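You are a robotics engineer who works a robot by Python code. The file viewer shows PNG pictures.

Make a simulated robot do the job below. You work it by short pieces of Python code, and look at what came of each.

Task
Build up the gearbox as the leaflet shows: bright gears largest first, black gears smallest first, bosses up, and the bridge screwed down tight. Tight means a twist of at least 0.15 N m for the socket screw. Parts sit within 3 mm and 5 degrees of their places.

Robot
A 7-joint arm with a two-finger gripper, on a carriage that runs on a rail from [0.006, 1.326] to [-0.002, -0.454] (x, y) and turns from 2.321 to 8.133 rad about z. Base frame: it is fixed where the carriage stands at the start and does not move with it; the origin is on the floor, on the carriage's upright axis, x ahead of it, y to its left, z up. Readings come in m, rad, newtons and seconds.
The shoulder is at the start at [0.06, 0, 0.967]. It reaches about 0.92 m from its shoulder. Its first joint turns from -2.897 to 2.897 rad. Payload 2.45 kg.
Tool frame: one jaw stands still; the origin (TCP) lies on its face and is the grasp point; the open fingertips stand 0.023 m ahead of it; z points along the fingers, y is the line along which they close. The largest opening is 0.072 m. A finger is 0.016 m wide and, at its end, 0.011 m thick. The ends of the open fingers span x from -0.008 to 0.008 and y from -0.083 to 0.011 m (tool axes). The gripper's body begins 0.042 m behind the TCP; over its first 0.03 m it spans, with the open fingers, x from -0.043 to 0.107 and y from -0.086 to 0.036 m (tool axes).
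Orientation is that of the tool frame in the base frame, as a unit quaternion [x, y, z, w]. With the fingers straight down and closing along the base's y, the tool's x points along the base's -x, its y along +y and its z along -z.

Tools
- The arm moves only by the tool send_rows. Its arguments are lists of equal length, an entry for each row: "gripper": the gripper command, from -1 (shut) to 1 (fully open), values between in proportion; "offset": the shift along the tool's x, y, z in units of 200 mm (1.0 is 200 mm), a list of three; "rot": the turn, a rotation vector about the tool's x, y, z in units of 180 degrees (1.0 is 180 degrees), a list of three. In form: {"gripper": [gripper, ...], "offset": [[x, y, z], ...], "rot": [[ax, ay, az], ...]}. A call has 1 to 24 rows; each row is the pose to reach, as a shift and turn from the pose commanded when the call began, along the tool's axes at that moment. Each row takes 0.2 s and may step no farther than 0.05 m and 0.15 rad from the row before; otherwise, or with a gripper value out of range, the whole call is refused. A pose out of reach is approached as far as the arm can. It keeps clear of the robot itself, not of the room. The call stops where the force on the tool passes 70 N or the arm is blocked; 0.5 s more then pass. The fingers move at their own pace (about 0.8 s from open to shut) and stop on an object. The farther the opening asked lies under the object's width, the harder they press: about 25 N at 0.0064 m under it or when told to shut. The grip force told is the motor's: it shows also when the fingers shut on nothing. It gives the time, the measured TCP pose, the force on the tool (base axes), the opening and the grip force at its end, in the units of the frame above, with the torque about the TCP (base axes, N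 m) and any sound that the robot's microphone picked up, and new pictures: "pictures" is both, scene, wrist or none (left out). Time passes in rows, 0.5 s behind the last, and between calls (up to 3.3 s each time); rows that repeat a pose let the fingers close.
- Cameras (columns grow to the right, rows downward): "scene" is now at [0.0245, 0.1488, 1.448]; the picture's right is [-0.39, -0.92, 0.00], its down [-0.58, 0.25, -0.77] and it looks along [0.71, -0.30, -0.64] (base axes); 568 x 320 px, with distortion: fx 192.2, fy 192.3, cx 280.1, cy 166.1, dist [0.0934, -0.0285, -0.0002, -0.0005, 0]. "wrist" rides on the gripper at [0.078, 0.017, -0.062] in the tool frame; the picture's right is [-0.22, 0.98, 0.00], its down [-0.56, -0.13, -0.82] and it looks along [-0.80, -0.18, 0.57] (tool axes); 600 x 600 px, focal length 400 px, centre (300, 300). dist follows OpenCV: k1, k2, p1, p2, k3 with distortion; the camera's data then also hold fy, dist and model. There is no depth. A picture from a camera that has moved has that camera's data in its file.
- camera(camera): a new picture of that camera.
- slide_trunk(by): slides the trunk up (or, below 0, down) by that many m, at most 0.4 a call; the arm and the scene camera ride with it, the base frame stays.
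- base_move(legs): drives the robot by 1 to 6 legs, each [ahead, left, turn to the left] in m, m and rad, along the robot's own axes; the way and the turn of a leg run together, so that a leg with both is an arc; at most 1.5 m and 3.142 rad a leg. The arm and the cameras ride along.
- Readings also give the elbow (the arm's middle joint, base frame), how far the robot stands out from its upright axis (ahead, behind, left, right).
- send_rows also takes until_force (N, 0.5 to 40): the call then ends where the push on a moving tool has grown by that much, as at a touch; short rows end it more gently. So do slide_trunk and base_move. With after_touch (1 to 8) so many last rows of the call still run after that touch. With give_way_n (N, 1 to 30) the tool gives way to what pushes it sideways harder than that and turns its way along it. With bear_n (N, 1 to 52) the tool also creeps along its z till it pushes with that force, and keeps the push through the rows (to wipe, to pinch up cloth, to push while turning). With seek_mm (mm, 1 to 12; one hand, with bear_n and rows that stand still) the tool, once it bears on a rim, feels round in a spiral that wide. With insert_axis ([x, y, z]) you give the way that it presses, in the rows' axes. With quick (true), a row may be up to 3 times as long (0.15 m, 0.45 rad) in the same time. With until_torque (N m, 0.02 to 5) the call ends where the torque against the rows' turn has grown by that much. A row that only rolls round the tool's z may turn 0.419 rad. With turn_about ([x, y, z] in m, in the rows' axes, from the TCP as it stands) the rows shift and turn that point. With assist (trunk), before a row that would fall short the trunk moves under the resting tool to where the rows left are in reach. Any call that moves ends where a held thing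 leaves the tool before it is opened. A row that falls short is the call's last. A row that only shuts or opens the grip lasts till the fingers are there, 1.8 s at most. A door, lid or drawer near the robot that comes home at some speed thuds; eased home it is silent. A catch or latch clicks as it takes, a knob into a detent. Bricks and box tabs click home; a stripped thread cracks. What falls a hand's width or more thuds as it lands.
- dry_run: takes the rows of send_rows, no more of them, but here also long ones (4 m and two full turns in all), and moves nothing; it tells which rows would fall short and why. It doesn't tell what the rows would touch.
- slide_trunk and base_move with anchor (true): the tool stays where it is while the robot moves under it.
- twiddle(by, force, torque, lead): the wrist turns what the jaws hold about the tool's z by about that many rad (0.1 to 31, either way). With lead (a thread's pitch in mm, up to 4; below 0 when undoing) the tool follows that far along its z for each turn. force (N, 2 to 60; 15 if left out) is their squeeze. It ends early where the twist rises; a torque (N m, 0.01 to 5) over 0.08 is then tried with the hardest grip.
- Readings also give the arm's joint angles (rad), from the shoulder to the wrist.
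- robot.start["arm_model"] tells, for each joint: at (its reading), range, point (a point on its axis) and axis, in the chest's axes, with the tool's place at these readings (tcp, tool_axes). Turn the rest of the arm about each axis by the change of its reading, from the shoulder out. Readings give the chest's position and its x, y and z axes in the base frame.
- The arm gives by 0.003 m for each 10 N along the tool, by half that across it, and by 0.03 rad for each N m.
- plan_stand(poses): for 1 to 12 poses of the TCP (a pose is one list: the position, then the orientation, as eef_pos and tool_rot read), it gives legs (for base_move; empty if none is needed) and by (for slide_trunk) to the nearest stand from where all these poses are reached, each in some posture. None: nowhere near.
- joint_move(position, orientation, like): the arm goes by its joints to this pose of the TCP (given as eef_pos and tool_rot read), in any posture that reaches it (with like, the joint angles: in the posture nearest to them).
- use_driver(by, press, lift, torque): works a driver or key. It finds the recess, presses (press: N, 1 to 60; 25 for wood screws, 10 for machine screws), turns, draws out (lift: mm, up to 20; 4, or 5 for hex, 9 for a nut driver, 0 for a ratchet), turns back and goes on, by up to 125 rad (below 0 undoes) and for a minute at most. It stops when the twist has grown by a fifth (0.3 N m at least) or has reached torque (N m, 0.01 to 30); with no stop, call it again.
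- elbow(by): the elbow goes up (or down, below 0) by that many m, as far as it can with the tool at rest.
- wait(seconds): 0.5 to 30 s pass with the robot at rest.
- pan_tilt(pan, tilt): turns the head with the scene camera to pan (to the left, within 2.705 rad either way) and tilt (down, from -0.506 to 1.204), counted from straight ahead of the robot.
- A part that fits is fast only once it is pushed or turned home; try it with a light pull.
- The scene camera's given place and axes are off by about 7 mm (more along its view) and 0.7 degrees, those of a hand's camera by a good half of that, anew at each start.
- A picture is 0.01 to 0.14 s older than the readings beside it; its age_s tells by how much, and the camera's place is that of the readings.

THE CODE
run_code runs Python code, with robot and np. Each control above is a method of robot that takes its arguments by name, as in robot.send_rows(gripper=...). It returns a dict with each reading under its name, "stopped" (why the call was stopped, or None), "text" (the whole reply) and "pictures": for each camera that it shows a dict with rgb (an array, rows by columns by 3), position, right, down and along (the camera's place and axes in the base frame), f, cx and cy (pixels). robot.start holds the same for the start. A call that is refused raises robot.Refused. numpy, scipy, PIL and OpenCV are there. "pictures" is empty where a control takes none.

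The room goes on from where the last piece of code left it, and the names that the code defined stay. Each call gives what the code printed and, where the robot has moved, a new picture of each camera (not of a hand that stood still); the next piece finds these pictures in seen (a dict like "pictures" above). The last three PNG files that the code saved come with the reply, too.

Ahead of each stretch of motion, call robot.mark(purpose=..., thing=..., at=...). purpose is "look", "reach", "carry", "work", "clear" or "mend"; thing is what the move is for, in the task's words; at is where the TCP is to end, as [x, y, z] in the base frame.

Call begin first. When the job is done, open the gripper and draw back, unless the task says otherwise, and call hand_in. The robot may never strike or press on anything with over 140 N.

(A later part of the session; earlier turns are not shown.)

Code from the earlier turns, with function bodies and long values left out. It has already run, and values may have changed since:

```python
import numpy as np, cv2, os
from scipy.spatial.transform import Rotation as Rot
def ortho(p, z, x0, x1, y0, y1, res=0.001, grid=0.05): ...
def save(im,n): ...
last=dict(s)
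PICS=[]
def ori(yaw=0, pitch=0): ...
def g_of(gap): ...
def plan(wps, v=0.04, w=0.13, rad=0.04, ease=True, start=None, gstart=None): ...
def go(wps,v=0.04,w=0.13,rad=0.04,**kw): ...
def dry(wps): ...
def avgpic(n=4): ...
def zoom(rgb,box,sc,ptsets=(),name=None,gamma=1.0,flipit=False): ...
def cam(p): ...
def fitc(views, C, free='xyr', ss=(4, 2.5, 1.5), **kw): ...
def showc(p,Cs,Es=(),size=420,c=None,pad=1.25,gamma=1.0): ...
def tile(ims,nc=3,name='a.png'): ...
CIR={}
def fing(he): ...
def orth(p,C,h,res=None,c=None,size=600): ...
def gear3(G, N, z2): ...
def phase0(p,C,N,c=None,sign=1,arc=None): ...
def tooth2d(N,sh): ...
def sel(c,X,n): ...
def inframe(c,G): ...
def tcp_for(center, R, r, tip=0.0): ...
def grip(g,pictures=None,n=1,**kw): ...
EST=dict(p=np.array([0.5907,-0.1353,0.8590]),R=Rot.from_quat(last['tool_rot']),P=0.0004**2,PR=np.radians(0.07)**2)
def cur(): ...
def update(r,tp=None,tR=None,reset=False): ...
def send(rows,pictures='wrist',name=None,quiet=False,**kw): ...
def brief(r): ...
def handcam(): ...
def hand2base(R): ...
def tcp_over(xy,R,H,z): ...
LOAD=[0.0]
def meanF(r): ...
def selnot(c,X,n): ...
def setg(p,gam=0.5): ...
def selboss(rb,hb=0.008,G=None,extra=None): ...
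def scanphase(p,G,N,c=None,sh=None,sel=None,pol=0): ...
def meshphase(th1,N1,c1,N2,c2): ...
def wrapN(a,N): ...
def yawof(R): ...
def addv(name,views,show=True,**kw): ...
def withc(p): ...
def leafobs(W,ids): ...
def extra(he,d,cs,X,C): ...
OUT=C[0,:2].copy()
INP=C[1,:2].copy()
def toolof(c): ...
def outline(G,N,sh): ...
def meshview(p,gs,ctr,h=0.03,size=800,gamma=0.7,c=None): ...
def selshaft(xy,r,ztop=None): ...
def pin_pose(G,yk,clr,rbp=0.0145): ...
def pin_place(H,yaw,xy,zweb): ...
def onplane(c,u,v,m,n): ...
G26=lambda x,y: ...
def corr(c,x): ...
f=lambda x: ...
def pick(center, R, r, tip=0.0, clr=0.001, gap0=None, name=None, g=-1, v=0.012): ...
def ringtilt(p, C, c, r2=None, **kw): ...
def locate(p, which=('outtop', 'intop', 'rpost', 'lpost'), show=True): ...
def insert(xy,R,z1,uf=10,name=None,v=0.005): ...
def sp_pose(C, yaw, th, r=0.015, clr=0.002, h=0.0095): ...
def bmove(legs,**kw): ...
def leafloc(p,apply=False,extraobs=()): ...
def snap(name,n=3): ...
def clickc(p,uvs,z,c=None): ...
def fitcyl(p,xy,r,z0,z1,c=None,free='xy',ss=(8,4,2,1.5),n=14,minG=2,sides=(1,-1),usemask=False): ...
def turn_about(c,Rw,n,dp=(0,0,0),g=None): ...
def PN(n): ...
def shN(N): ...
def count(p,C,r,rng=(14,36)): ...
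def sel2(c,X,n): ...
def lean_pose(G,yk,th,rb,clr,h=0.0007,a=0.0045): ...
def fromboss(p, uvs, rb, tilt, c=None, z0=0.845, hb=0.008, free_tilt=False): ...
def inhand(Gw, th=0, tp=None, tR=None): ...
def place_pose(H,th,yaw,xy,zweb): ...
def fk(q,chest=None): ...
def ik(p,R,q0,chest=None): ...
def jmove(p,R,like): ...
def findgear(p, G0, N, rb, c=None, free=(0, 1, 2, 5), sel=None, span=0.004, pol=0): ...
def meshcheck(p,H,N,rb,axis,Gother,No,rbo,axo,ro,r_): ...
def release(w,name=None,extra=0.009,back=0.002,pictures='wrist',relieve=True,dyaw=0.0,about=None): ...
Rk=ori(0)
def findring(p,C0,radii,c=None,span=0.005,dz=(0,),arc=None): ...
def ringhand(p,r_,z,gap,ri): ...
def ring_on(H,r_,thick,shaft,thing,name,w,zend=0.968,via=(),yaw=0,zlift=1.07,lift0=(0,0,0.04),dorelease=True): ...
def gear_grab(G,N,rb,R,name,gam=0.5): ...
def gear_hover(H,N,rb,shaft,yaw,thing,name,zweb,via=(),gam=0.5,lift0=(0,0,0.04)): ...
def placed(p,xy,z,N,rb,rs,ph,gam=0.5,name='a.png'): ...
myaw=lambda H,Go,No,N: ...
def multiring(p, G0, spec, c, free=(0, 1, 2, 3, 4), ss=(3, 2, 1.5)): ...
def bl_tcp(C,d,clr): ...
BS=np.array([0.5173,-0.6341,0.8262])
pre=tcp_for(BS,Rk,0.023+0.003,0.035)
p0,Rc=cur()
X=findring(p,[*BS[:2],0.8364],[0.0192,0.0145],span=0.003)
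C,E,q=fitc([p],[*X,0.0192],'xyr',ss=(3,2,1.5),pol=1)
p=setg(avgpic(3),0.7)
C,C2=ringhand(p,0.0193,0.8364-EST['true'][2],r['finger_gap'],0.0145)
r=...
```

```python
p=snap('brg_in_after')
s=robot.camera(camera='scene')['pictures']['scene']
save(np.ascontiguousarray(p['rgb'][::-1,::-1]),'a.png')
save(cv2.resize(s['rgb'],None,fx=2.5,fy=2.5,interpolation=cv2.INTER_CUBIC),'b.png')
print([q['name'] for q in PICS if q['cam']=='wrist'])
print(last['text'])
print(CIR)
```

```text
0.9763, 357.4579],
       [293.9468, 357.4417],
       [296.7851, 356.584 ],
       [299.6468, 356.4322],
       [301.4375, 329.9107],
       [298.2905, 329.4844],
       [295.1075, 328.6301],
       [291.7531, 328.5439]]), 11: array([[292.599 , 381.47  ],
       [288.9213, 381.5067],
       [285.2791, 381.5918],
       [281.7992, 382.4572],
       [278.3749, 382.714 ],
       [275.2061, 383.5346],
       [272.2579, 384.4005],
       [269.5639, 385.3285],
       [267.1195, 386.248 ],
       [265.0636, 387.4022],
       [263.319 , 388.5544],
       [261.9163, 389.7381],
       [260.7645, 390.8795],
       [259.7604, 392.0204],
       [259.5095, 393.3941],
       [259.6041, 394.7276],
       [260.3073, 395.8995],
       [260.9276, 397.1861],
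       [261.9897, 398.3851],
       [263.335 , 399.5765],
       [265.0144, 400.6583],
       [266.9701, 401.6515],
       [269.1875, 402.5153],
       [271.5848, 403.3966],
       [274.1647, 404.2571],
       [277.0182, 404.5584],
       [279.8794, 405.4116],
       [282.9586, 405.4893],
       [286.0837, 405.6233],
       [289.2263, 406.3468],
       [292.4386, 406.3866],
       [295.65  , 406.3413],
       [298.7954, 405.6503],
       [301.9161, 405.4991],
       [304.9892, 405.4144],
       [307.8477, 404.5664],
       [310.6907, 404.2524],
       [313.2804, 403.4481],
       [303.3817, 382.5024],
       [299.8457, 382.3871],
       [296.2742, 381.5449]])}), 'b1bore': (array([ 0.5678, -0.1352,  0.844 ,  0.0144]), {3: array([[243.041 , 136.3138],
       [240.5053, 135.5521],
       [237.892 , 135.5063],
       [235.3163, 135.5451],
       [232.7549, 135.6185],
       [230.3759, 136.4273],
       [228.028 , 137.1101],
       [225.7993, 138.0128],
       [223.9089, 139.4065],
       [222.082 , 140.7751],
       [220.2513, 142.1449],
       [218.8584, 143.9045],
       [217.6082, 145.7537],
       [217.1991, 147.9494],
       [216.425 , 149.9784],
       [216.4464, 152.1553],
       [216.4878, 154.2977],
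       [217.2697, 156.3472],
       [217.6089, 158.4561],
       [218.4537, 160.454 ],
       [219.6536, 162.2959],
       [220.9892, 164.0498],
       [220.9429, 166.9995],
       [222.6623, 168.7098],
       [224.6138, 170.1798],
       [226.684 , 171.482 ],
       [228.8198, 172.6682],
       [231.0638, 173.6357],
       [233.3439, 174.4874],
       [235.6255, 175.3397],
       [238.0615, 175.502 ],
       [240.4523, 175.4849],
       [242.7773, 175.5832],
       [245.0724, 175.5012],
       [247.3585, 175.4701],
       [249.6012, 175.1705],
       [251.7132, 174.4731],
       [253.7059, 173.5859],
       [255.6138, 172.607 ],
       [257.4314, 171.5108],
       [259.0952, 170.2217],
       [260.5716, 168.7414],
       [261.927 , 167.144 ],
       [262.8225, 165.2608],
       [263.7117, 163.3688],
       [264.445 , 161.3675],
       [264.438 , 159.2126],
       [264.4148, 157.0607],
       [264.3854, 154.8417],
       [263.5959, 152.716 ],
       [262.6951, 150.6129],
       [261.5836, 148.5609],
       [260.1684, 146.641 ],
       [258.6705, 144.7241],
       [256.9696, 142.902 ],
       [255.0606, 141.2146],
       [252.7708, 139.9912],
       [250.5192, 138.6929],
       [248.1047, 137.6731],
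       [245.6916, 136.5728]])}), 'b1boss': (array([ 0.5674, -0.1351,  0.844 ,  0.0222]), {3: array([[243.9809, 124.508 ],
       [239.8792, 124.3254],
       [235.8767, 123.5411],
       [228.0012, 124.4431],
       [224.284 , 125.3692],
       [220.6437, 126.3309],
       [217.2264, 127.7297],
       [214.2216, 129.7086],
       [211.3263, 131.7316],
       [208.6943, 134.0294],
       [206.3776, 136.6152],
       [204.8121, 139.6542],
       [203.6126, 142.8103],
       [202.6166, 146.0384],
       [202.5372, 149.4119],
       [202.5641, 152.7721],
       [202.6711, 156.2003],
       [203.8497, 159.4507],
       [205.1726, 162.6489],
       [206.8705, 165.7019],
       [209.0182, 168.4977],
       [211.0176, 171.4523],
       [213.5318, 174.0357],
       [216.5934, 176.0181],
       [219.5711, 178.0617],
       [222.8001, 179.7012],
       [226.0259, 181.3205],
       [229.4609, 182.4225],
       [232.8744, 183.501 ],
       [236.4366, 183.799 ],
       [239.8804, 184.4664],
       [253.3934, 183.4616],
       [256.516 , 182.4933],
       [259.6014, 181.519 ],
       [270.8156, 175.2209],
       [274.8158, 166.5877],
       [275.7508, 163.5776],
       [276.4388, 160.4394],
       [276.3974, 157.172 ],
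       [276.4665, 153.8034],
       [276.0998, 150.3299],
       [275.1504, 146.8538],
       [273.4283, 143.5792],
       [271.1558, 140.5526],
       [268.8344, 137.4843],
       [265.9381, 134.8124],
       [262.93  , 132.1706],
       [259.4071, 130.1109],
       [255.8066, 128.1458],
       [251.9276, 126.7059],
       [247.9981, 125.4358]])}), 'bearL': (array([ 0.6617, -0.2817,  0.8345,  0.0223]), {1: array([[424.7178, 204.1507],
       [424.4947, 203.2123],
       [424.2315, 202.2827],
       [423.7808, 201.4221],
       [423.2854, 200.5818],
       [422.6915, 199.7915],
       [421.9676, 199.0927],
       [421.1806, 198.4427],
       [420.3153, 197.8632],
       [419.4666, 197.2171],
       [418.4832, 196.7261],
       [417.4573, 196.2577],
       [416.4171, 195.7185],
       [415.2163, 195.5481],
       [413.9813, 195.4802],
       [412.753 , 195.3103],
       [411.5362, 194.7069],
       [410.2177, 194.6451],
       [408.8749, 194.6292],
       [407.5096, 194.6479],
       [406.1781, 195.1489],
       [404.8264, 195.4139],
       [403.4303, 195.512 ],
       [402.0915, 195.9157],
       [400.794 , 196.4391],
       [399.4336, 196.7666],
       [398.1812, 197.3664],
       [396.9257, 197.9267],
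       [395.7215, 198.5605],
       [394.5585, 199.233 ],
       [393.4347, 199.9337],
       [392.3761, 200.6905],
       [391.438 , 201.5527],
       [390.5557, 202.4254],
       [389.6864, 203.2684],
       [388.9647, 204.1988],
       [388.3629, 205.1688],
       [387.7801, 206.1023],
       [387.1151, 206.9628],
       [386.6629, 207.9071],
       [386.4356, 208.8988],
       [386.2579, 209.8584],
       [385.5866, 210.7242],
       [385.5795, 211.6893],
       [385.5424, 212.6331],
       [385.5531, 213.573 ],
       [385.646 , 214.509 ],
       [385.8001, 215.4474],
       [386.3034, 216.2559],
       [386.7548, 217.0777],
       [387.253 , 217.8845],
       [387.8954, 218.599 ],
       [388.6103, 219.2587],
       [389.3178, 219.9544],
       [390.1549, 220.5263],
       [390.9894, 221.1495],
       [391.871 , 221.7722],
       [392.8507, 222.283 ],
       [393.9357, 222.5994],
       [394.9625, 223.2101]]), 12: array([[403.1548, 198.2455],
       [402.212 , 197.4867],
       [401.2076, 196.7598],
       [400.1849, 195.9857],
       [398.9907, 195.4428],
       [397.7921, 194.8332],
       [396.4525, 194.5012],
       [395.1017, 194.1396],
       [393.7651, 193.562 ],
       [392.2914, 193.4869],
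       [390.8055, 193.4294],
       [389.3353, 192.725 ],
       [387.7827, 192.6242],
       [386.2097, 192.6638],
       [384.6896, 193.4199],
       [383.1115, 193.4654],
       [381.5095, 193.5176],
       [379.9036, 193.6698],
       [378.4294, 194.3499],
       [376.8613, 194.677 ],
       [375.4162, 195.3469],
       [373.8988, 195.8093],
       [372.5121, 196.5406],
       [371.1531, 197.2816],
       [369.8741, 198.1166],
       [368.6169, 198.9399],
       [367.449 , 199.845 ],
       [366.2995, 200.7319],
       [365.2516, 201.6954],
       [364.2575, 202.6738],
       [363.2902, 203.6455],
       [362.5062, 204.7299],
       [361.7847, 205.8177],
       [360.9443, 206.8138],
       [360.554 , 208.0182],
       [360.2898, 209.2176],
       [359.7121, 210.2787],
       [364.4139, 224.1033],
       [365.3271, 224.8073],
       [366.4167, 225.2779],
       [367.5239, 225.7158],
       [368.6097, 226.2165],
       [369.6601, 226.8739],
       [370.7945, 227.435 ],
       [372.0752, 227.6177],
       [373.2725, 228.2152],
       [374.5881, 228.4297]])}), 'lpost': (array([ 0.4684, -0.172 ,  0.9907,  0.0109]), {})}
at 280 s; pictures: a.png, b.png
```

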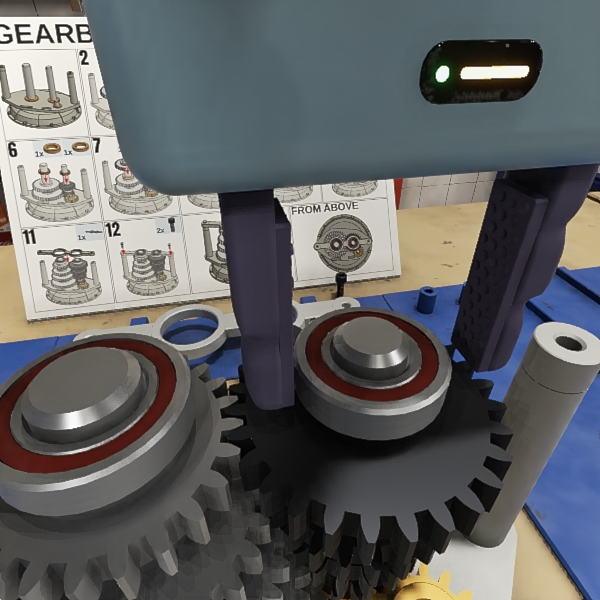

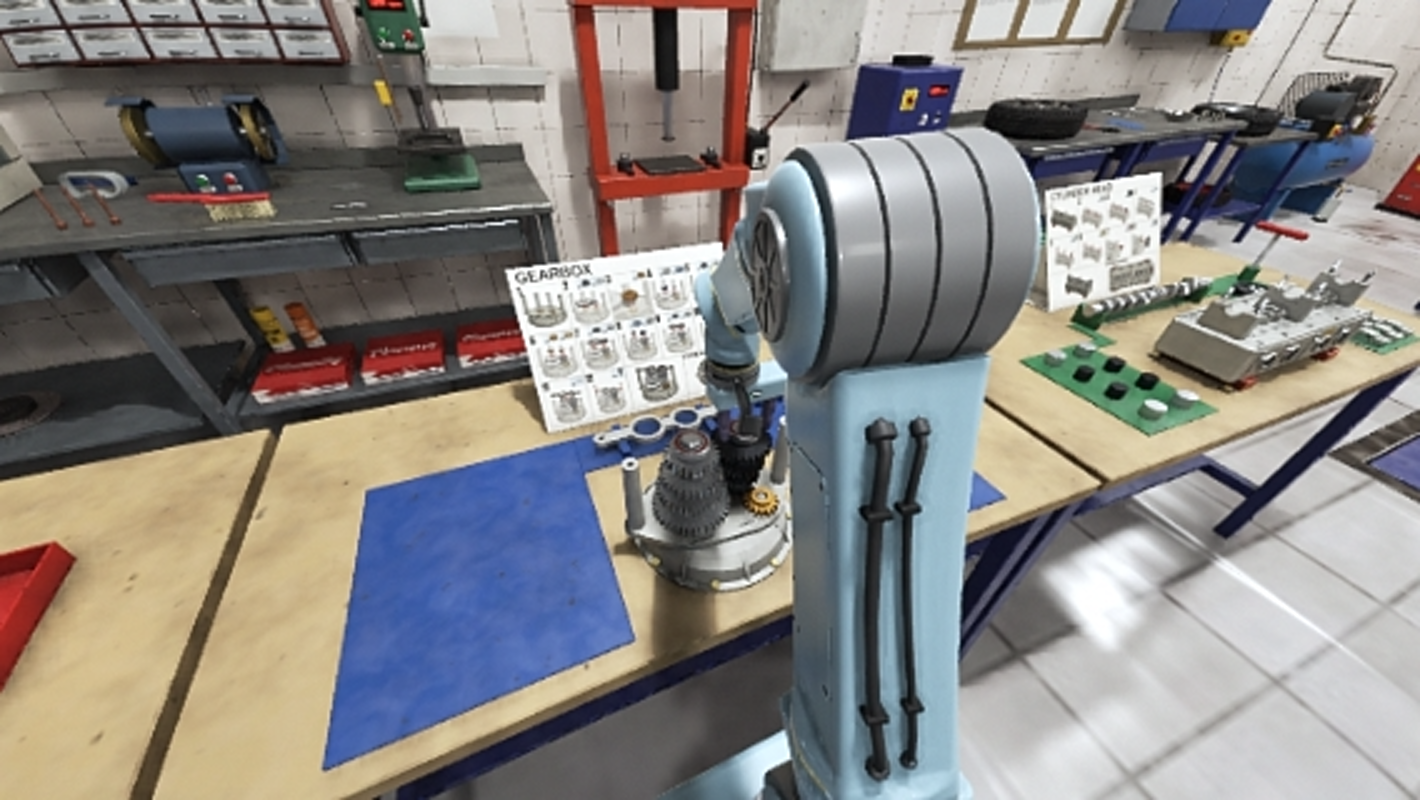

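```python
print([q['name'] for q in PICS if q['cam']=='wrist'])
print(last['text'])
print({k:v[0] for k,v in CIR.items() if k in('outtop','intop','rpost','lpost')})
p=PN('brg_in_after'); avgpic(6); setg(p,0.7)
zoom(p['rgb'],(15,195,405,325),4,flipit=False,name='x.png')
im=np.ascontiguousarray(p['rgb'][::-1,::-1])
save(cv2.resize(im[205:320,20:400],None,fx=4,fy=4,interpolation=cv2.INTER_CUBIC),'a.png')
o=locate(p)
```

```text
['start', 'way1', 'leaf1', 'b1_a', 'b1_b', 'b1_g', 'b1_h', 'b1_in', 'b1_in2', 'b1_rel', 'k1_pre', 'k1_g', 'k1_h', 'k1_in', 'k1_rel', 'p_pre', 'p_g', 'p_h', 'p_in', 'p_rel', 'bo_pre', 'bo_g', 'bo_h', 'bo_in', 'sp_way', 'si_pre', 'si_g', 'si_h', 'si_h2', 'si_in', 'si_lv', 'si_in2', 'si_rel', 'si_rel2', 'si_rel3', 'k2_pre', 'k2_g', 'k2_h', 'k2_in', 'k2_rel', 'b2_pre', 'b2_g', 'b2_h', 'b2_in', 'b2_rel', 'wo_pre', 'wo_g', 'wo_h', 'wo_in', 'wo_rel', 'wi_pre', 'wi_g', 'wi_h', 'wi_in', 'wi_rel', 'k3_pre', 'k3_g', 'k3_h', 'k3_in', 'k3_rel', 'b3_pre', 'b3_g', 'b3_h', 'b3_in', 'b3_rel', 'so_pre', 'so_g', 'so_out', 'so_out2', 'so_h', 'so_in', 'so_rel', 'bi_pre', 'bi_g', 'bi_h', 'bi_in', 'bi_rel', 'k4_pre', 'k4_g', 'k4_h', 'k4_in', 'k4_rel', 'b4_pre', 'b4_g', 'b4_h', 'b4_in', 'b4_rel', 'bl_pre', 'bl_g1', 'bl_out', 'bl_g', 'bl_up', 'bl_h', 'bl_in', 'bl_rel', 'bs_pre', 'bs_g', 'bs_h', 'bs_in', 'bs_rel', 'brg_in_after']
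time_s: 279.8
eef_pos: [0.4664, -0.3106, 1.017]
tool_rot: [-0.001, 1.0, 0.0, -0.003]
contact_force: [0.2, 0.2, -0.1]
torque: [-0.03, 0.03, 0.01]
finger_gap: 0.0548
grip_force: 0.0
joint angles: [0.03, 0.241, -0.225, 1.95, -0.244, 1.129, -0.59]
elbow: [0.1912, -0.2319, 1.3538]
joints allow a turn about the tool's z of: [5.76, -2.618]
trunk travel left (down, up): [-0.451, 0.139]
robot x, y, heading: [-0.0027, -0.2204, 0.008]
stands out: [0.531, 0.228, 1.758, 0.444]
chest position: [-0.0004, -0.2201, 0.9686]
chest axes: [[1.0, 0.0029, 0.0001], [-0.0029, 1.0, 0.0], [-0.0001, 0.0, 1.0]]
head pan, tilt: [-0.401, 0.688]
{'outtop': array([ 0.4681, -0.257 ,  1.0071,  0.0115]), 'intop': array([ 0.4678, -0.335 ,  1.0071,  0.0086]), 'rpost': array([ 0.4672, -0.4079,  0.9907,  0.0109]), 'lpost': array([ 0.4684, -0.172 ,  0.9907,  0.0109])}
outtop xy@z [-0.4  0.7] xyz [-0.2  0.8 -0.2] (56, 0.13)
intop xy@z [-0.5  0.8] xyz [ 0.2  0.5 -0.7] (57, 0.16)
rpost xy@z [-0.6  0.8] xyz [-2.   3.5  2. ] (18, 0.05)
at 280 s; pictures: x.png, a.png, b.png
```

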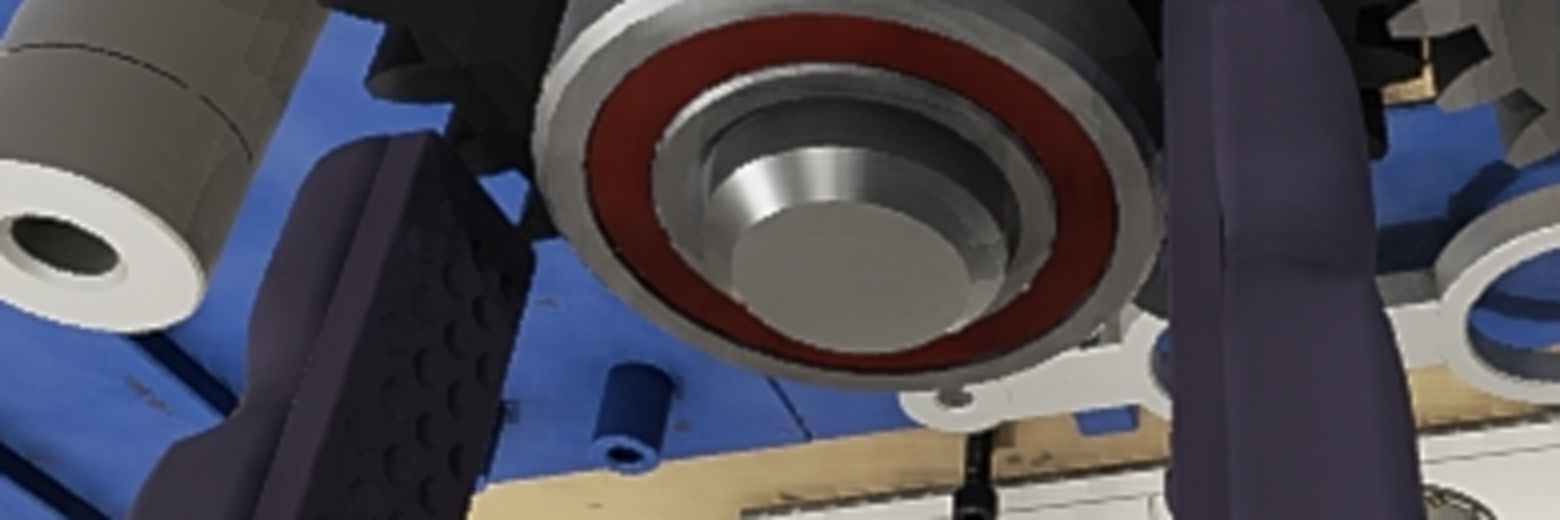

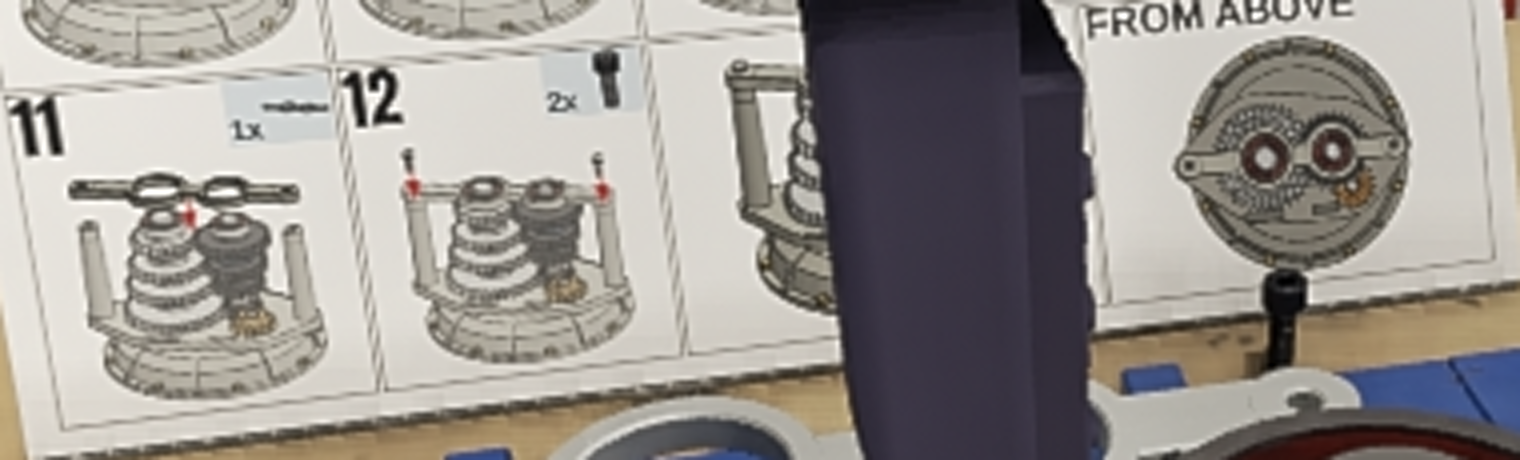

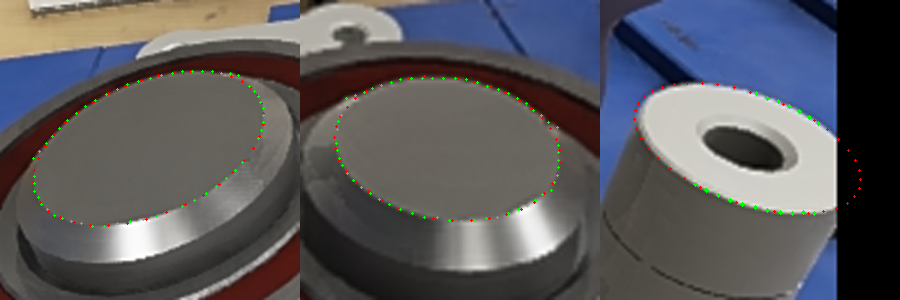

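```python
p=PN('brg_in_after')
c=dict(cam(p)); c['position']=c['position']-np.array([-0.0005,0.0008,0])
ims=[]
for nm,xy,rs in(('in',INP,(0.0185,0.0137)),('out',OUT,(0.021,0.0165))):
    for r_ in rs:
        best=None
        for rr in np.arange(r_-0.002,r_+0.002,0.0002):
            pass
    # ortho view at z=1.001
    o=orth(p,[xy[0],xy[1],1.001],0.03,c=c,size=500).copy()
    for r_ in np.arange(0.010,0.028,0.004): cv2.circle(o,(250,250),int(r_/0.06*500),(0,255,0),1)
    ims.append(o)
tile(ims,2,'a.png')
```

```text
at 280 s; pictures: a.png
```

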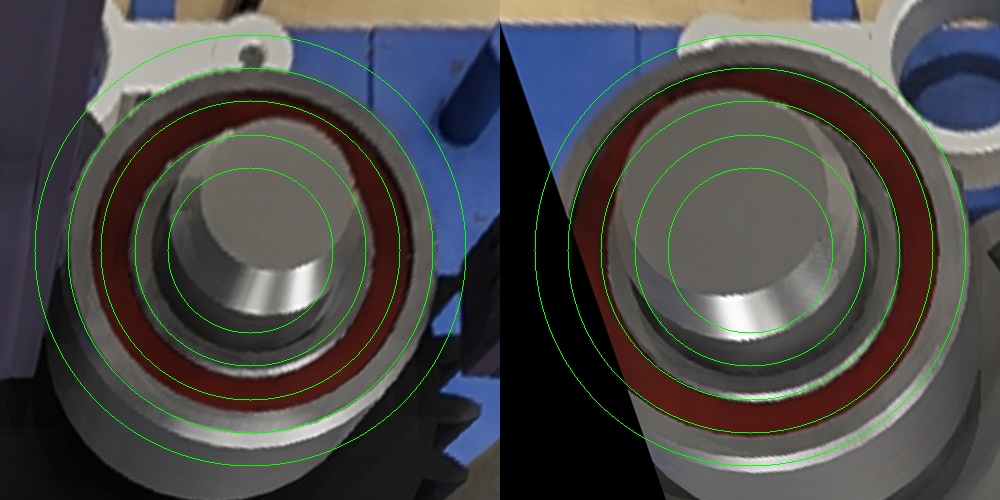

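```python
ims=[]
for nm in('so_pre','bl_pre','bs_pre','bl_up','so_out2','bi_pre'):
    p=PN(nm); print(nm,p['tp'].round(3),np.degrees(yawof(Rot.from_quat(p['tq']))).round(1))
    ims.append(orth(p,[0.6895,-0.297,0.851],0.075,size=500))
tile(ims,3,'a.png')
```

```text
so_pre [ 0.708 -0.152  0.886] -73.9
bl_pre [ 0.646 -0.254  0.885] 3.1
bs_pre [ 0.517 -0.608  0.884] -0.1
bl_up [ 0.636 -0.273  0.878] 1.1
so_out2 [ 0.677 -0.136  0.876] -73.8
bi_pre [ 0.373 -0.805  0.885] -0.2
at 280 s; pictures: a.png
```

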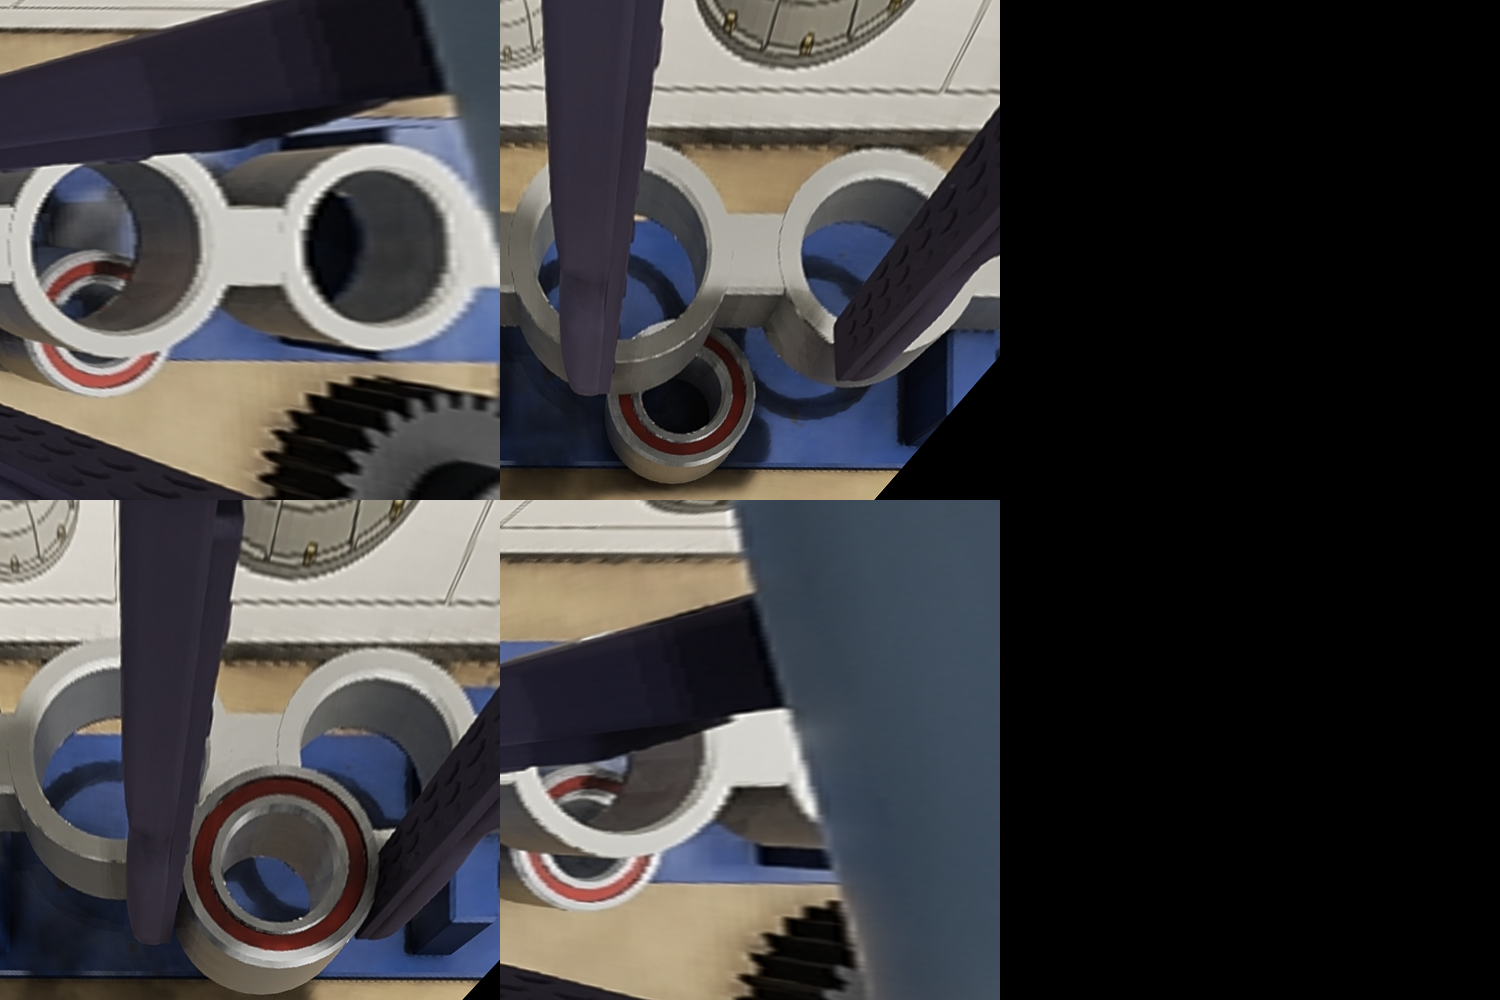

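```python
p=PN('bl_pre')
o=ortho({**cam(p),'rgb':p['rgb']},0.851,0.655,0.725,-0.335,-0.26,res=0.00008,grid=0.005)
save(o,'a.png')
save(cv2.resize(np.ascontiguousarray(p['rgb'][::-1,::-1]),None,fx=2,fy=2,interpolation=cv2.INTER_CUBIC),'b.png')
p=PN('so_pre')
save(cv2.resize(np.ascontiguousarray(p['rgb'][::-1,::-1]),None,fx=2,fy=2,interpolation=cv2.INTER_CUBIC),'c.png')
```

```text
at 280 s; pictures: a.png, b.png, c.png
```

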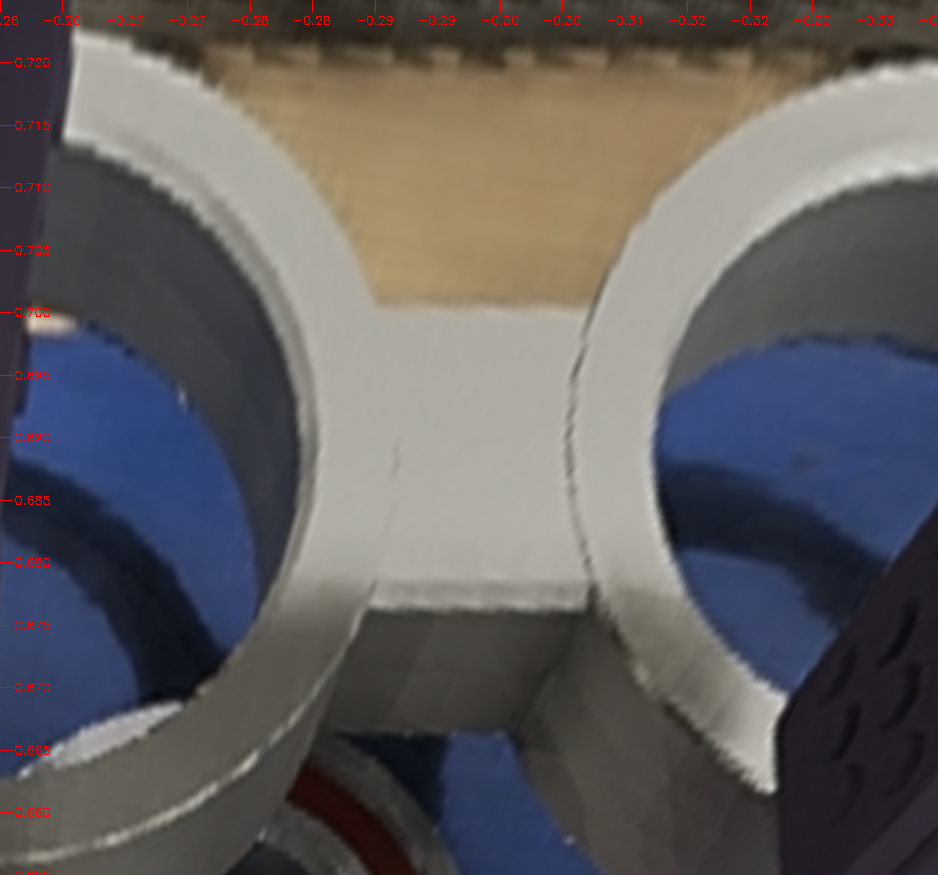

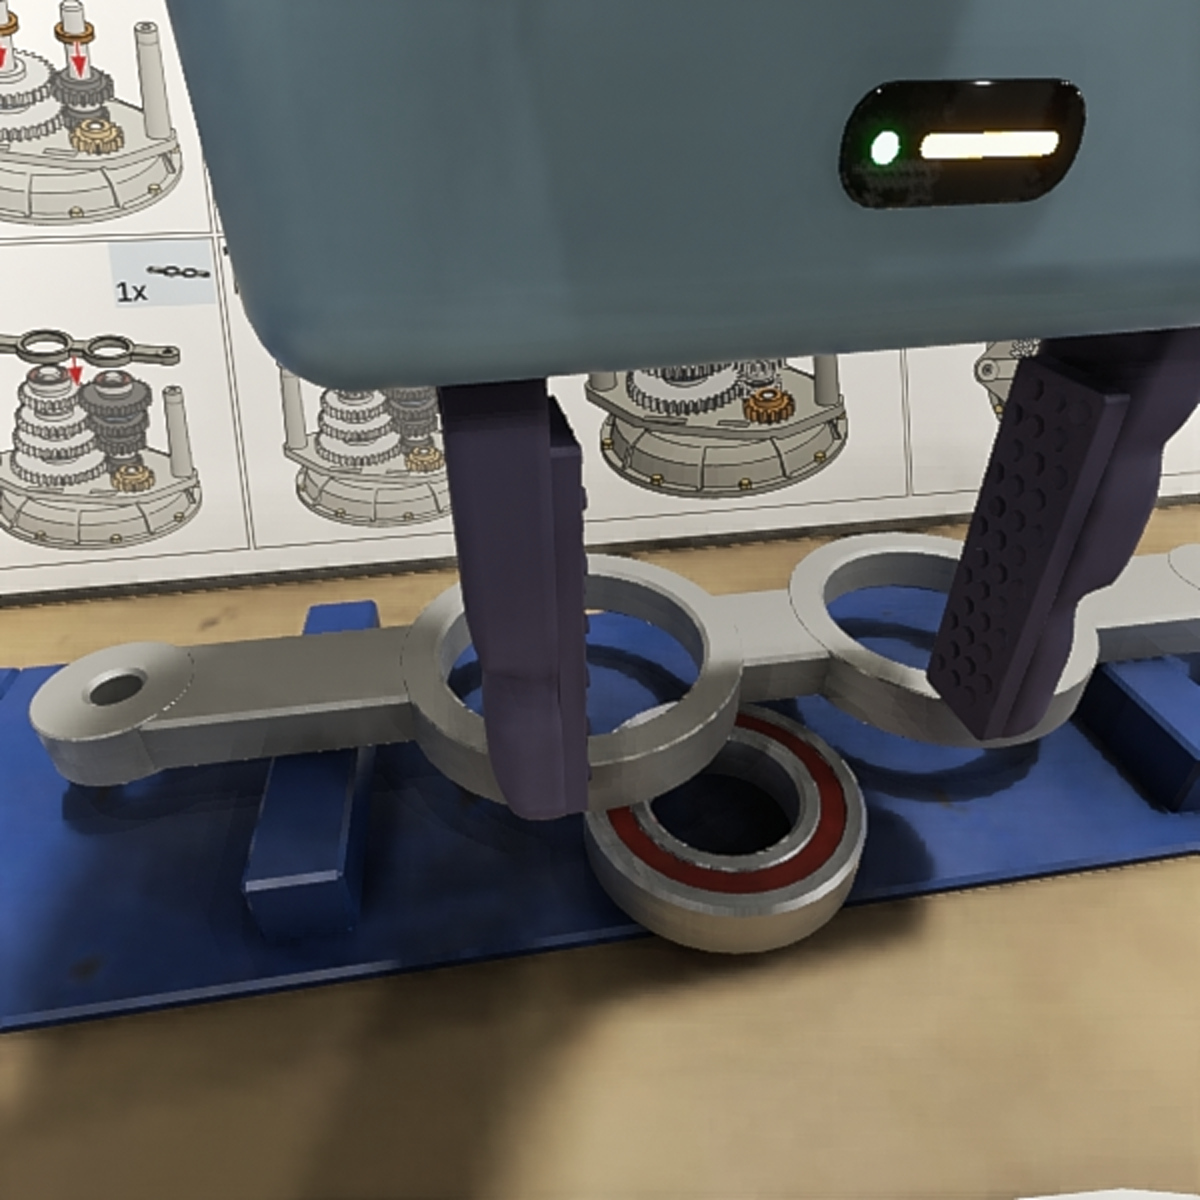

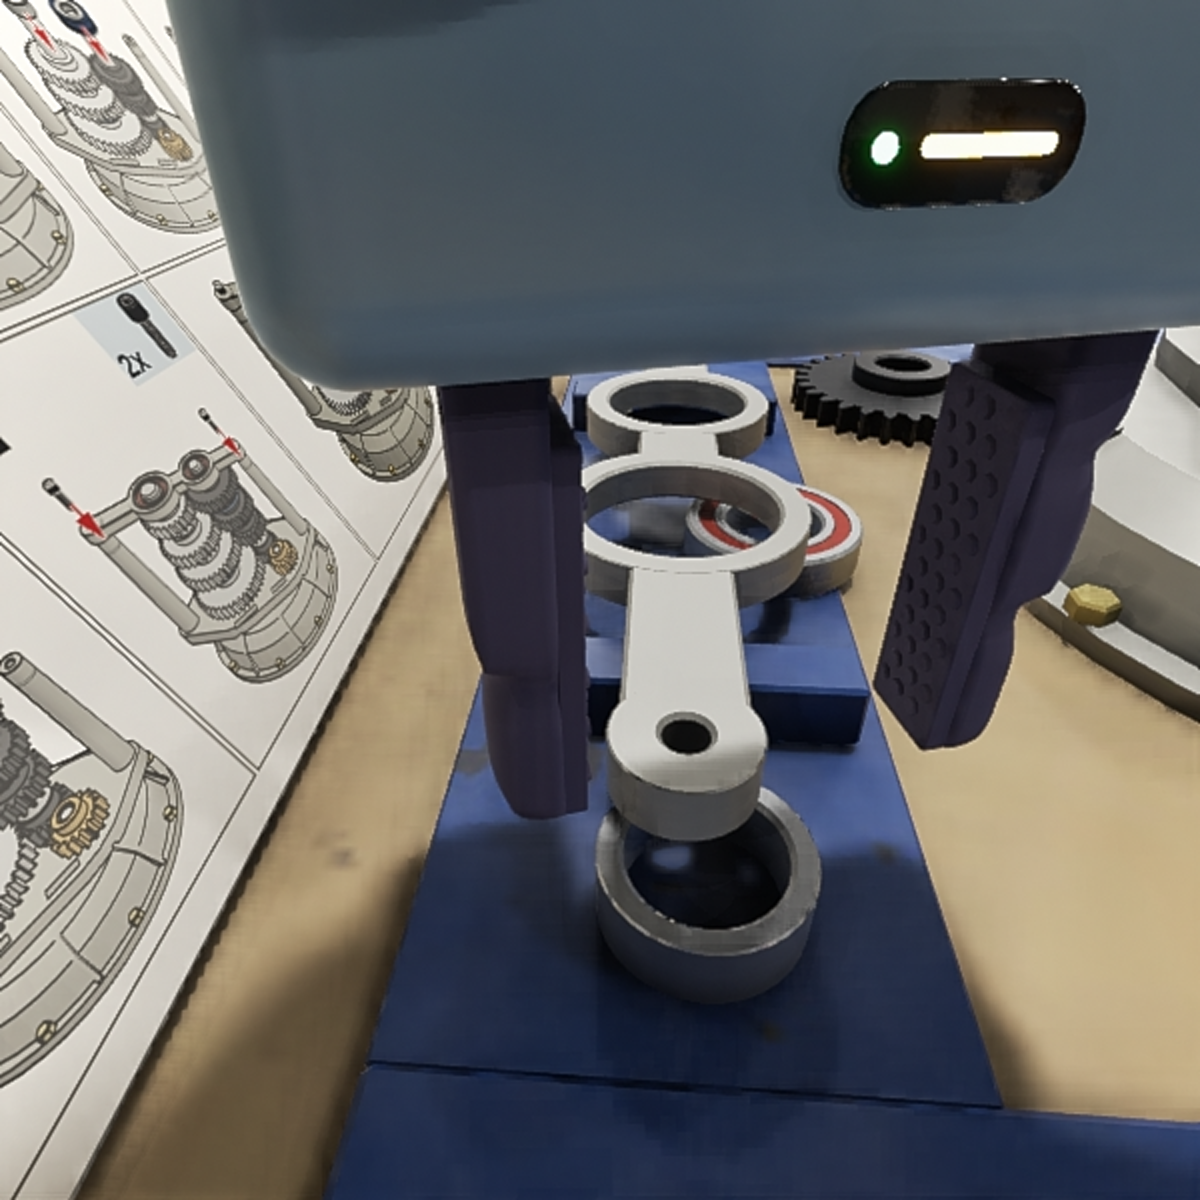

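```python
p0,_=cur()
Rb=ori(-90.5)
wps=[(p0+[0,0.0005,0.050],Rk,g_of(0.055)),((0.60,-0.303,1.05),ori(-50),g_of(0.045)),((0.7045,-0.2985,0.945),Rb,g_of(0.036)),((0.7045,-0.2985,0.887),Rb,g_of(0.036))]
dry(wps)
rows=plan(wps,v=0.04,w=0.14,rad=0.03)
for r_ in rows: print(r_[0].round(3),round(np.degrees(yawof(r_[1])),1))
```

```text
every row is in reach
[ 0.467 -0.31   1.038] 0.0
[ 0.477 -0.309  1.061] -1.8
[ 0.492 -0.308  1.063] -9.5
[ 0.512 -0.307  1.061] -17.2
[ 0.533 -0.306  1.058] -24.8
[ 0.553 -0.305  1.056] -32.5
[ 0.574 -0.304  1.053] -40.1
[ 0.593 -0.303  1.048] -47.8
[ 0.614 -0.302  1.035] -55.4
[ 0.634 -0.302  1.016] -63.1
[ 0.654 -0.301  0.996] -70.7
[ 0.673 -0.3    0.976] -78.4
[ 0.692 -0.299  0.956] -86.1
[ 0.703 -0.299  0.929] -90.5
[ 0.704 -0.298  0.9  ] -90.5
[ 0.704 -0.298  0.887] -90.5
at 280 s; pictures: scene, wrist
```

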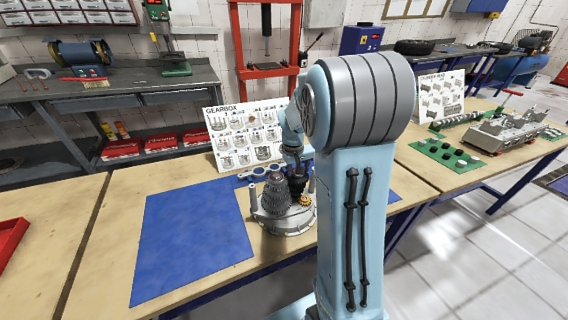

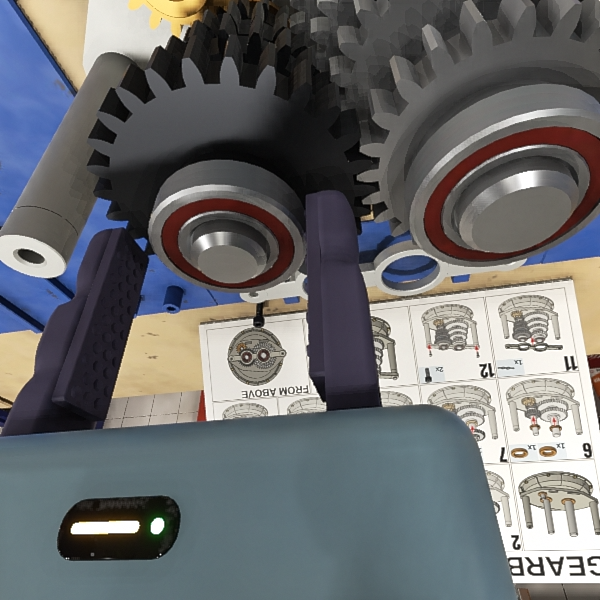

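```python
robot.mark(purpose='reach',thing='bridge',at=[0.702,-0.2985,0.861])
r=send(rows,name='br_pre'); p=avgpic(4); print(r['joint angles'])
save(cv2.resize(np.ascontiguousarray(p['rgb'][::-1,::-1]),None,fx=2,fy=2,interpolation=cv2.INTER_CUBIC),'b.png')
o=ortho({**cam(p),'rgb':p['rgb']},0.851,0.645,0.735,-0.43,-0.22,res=0.00015,grid=0.01)
save(o,'a.png')
```

```text
t 283.7 pos [ 0.7042 -0.2972  0.8867] est [ 0.7044 -0.2974  0.8864] rpy [ -0.16  -0.   -90.24] F [0.3, -0.3, -0.5] T [-0.03, 0.0, -0.01] gap 0.0362 gf 0.1 stop None
[-0.11, 0.965, -0.494, 1.134, 0.059, 1.353, 0.815]
at 284 s; pictures: scene, wrist, b.png, a.png
```

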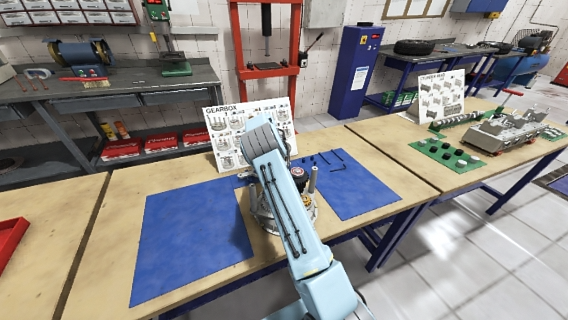

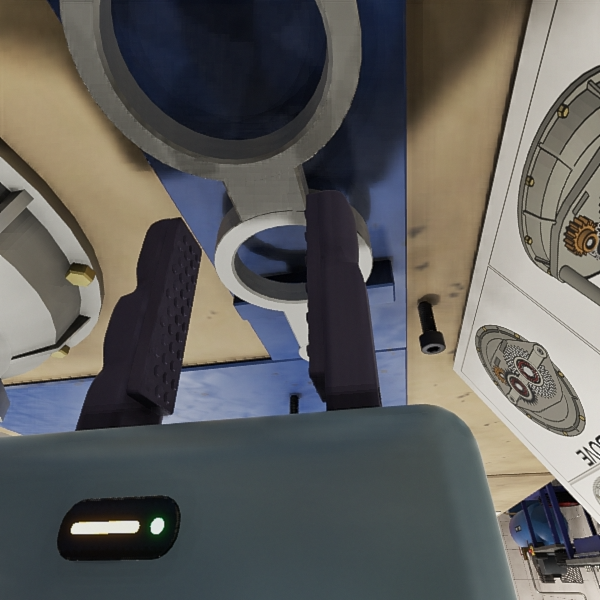

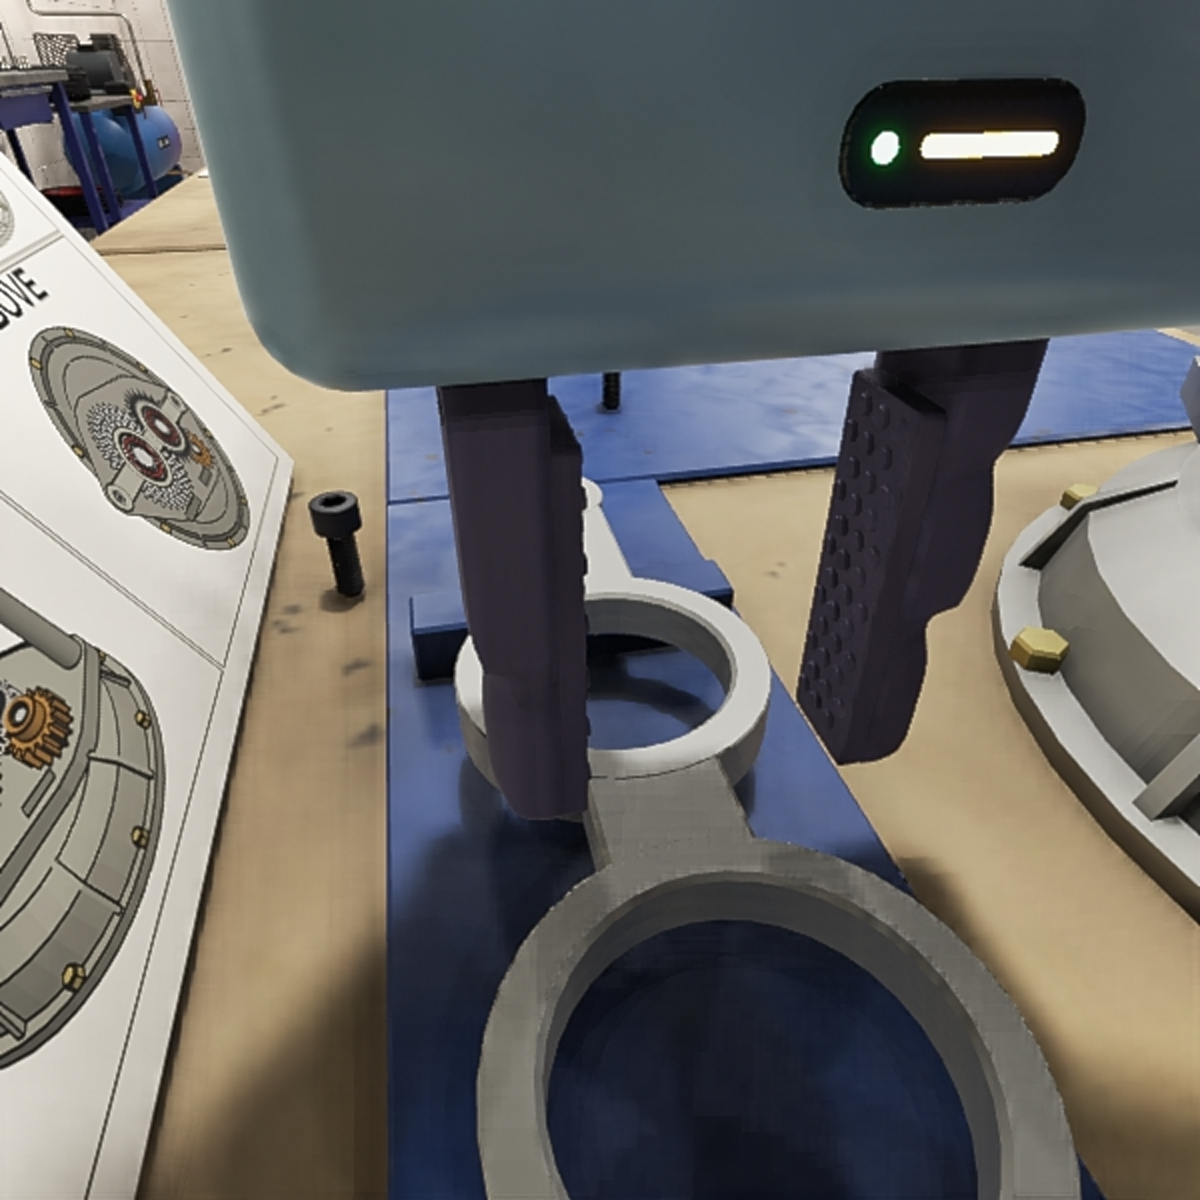

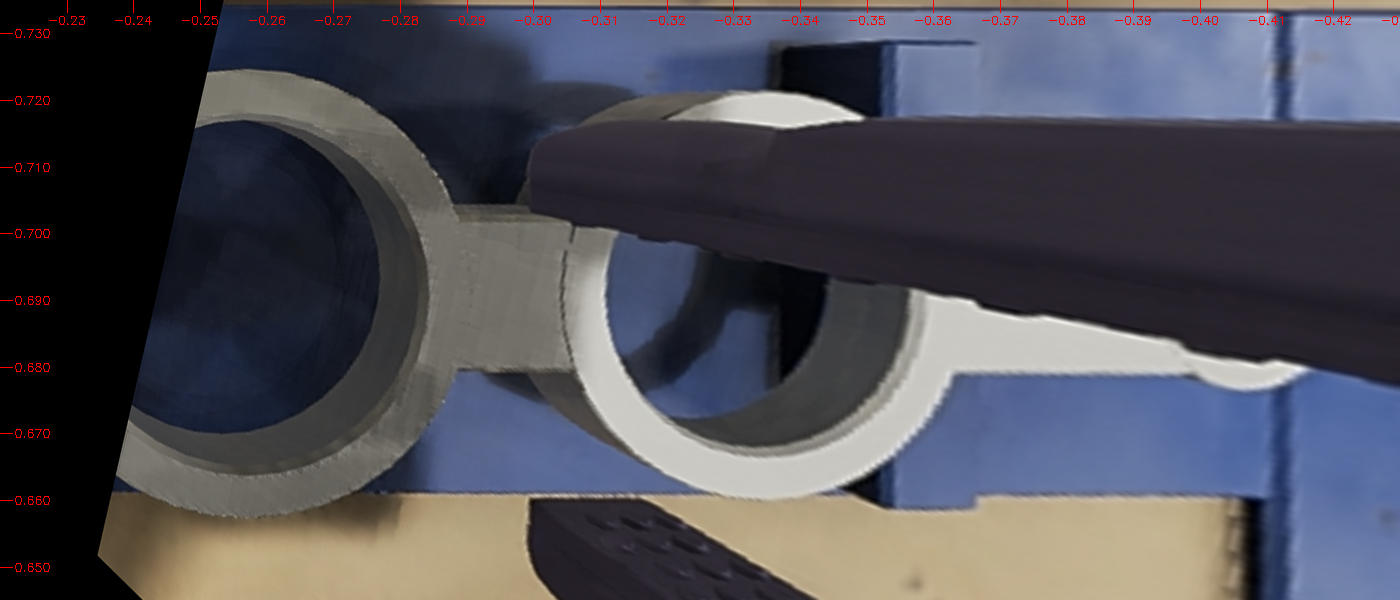

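```python
p=PN('br_pre'); setg(p,0.6); c=cam(p)
Cb,Eb,qb=fitc([p],[0.691,-0.2568,0.851,0.0336],'xyr',ss=(4,2,1.5),minG=3); print(Cb,qb)
Cbi,Ebi,q=fitc([p],[0.691,-0.2568,0.851,0.027],'xyr',ss=(3,2,1.5),minG=2); print(Cbi,q)
Cs,Es,qs=fitc([p],[0.6905,-0.335,0.851,0.0305],'xyr',ss=(4,2,1.5),minG=3); print(Cs,qs)
Csi,Esi,q=fitc([p],[0.6905,-0.335,0.851,0.0235],'xyr',ss=(3,2,1.5),minG=3); print(Csi,q)
tile([showc(p,[Cb,Cbi],Eb+Ebi,size=700,pad=1.05),showc(p,[Cs,Csi],Es+Esi,size=700,pad=1.1)],2,'a.png')
```

```text
[ 0.6911 -0.2571  0.851   0.0336] (33, 0.2)
[ 0.6909 -0.2571  0.851   0.0272] (36, 0.12)
[ 0.6907 -0.3349  0.851   0.0306] (35, 0.23)
[ 0.6909 -0.3336  0.851   0.0229] (32, 0.11)
at 284 s; pictures: a.png
```

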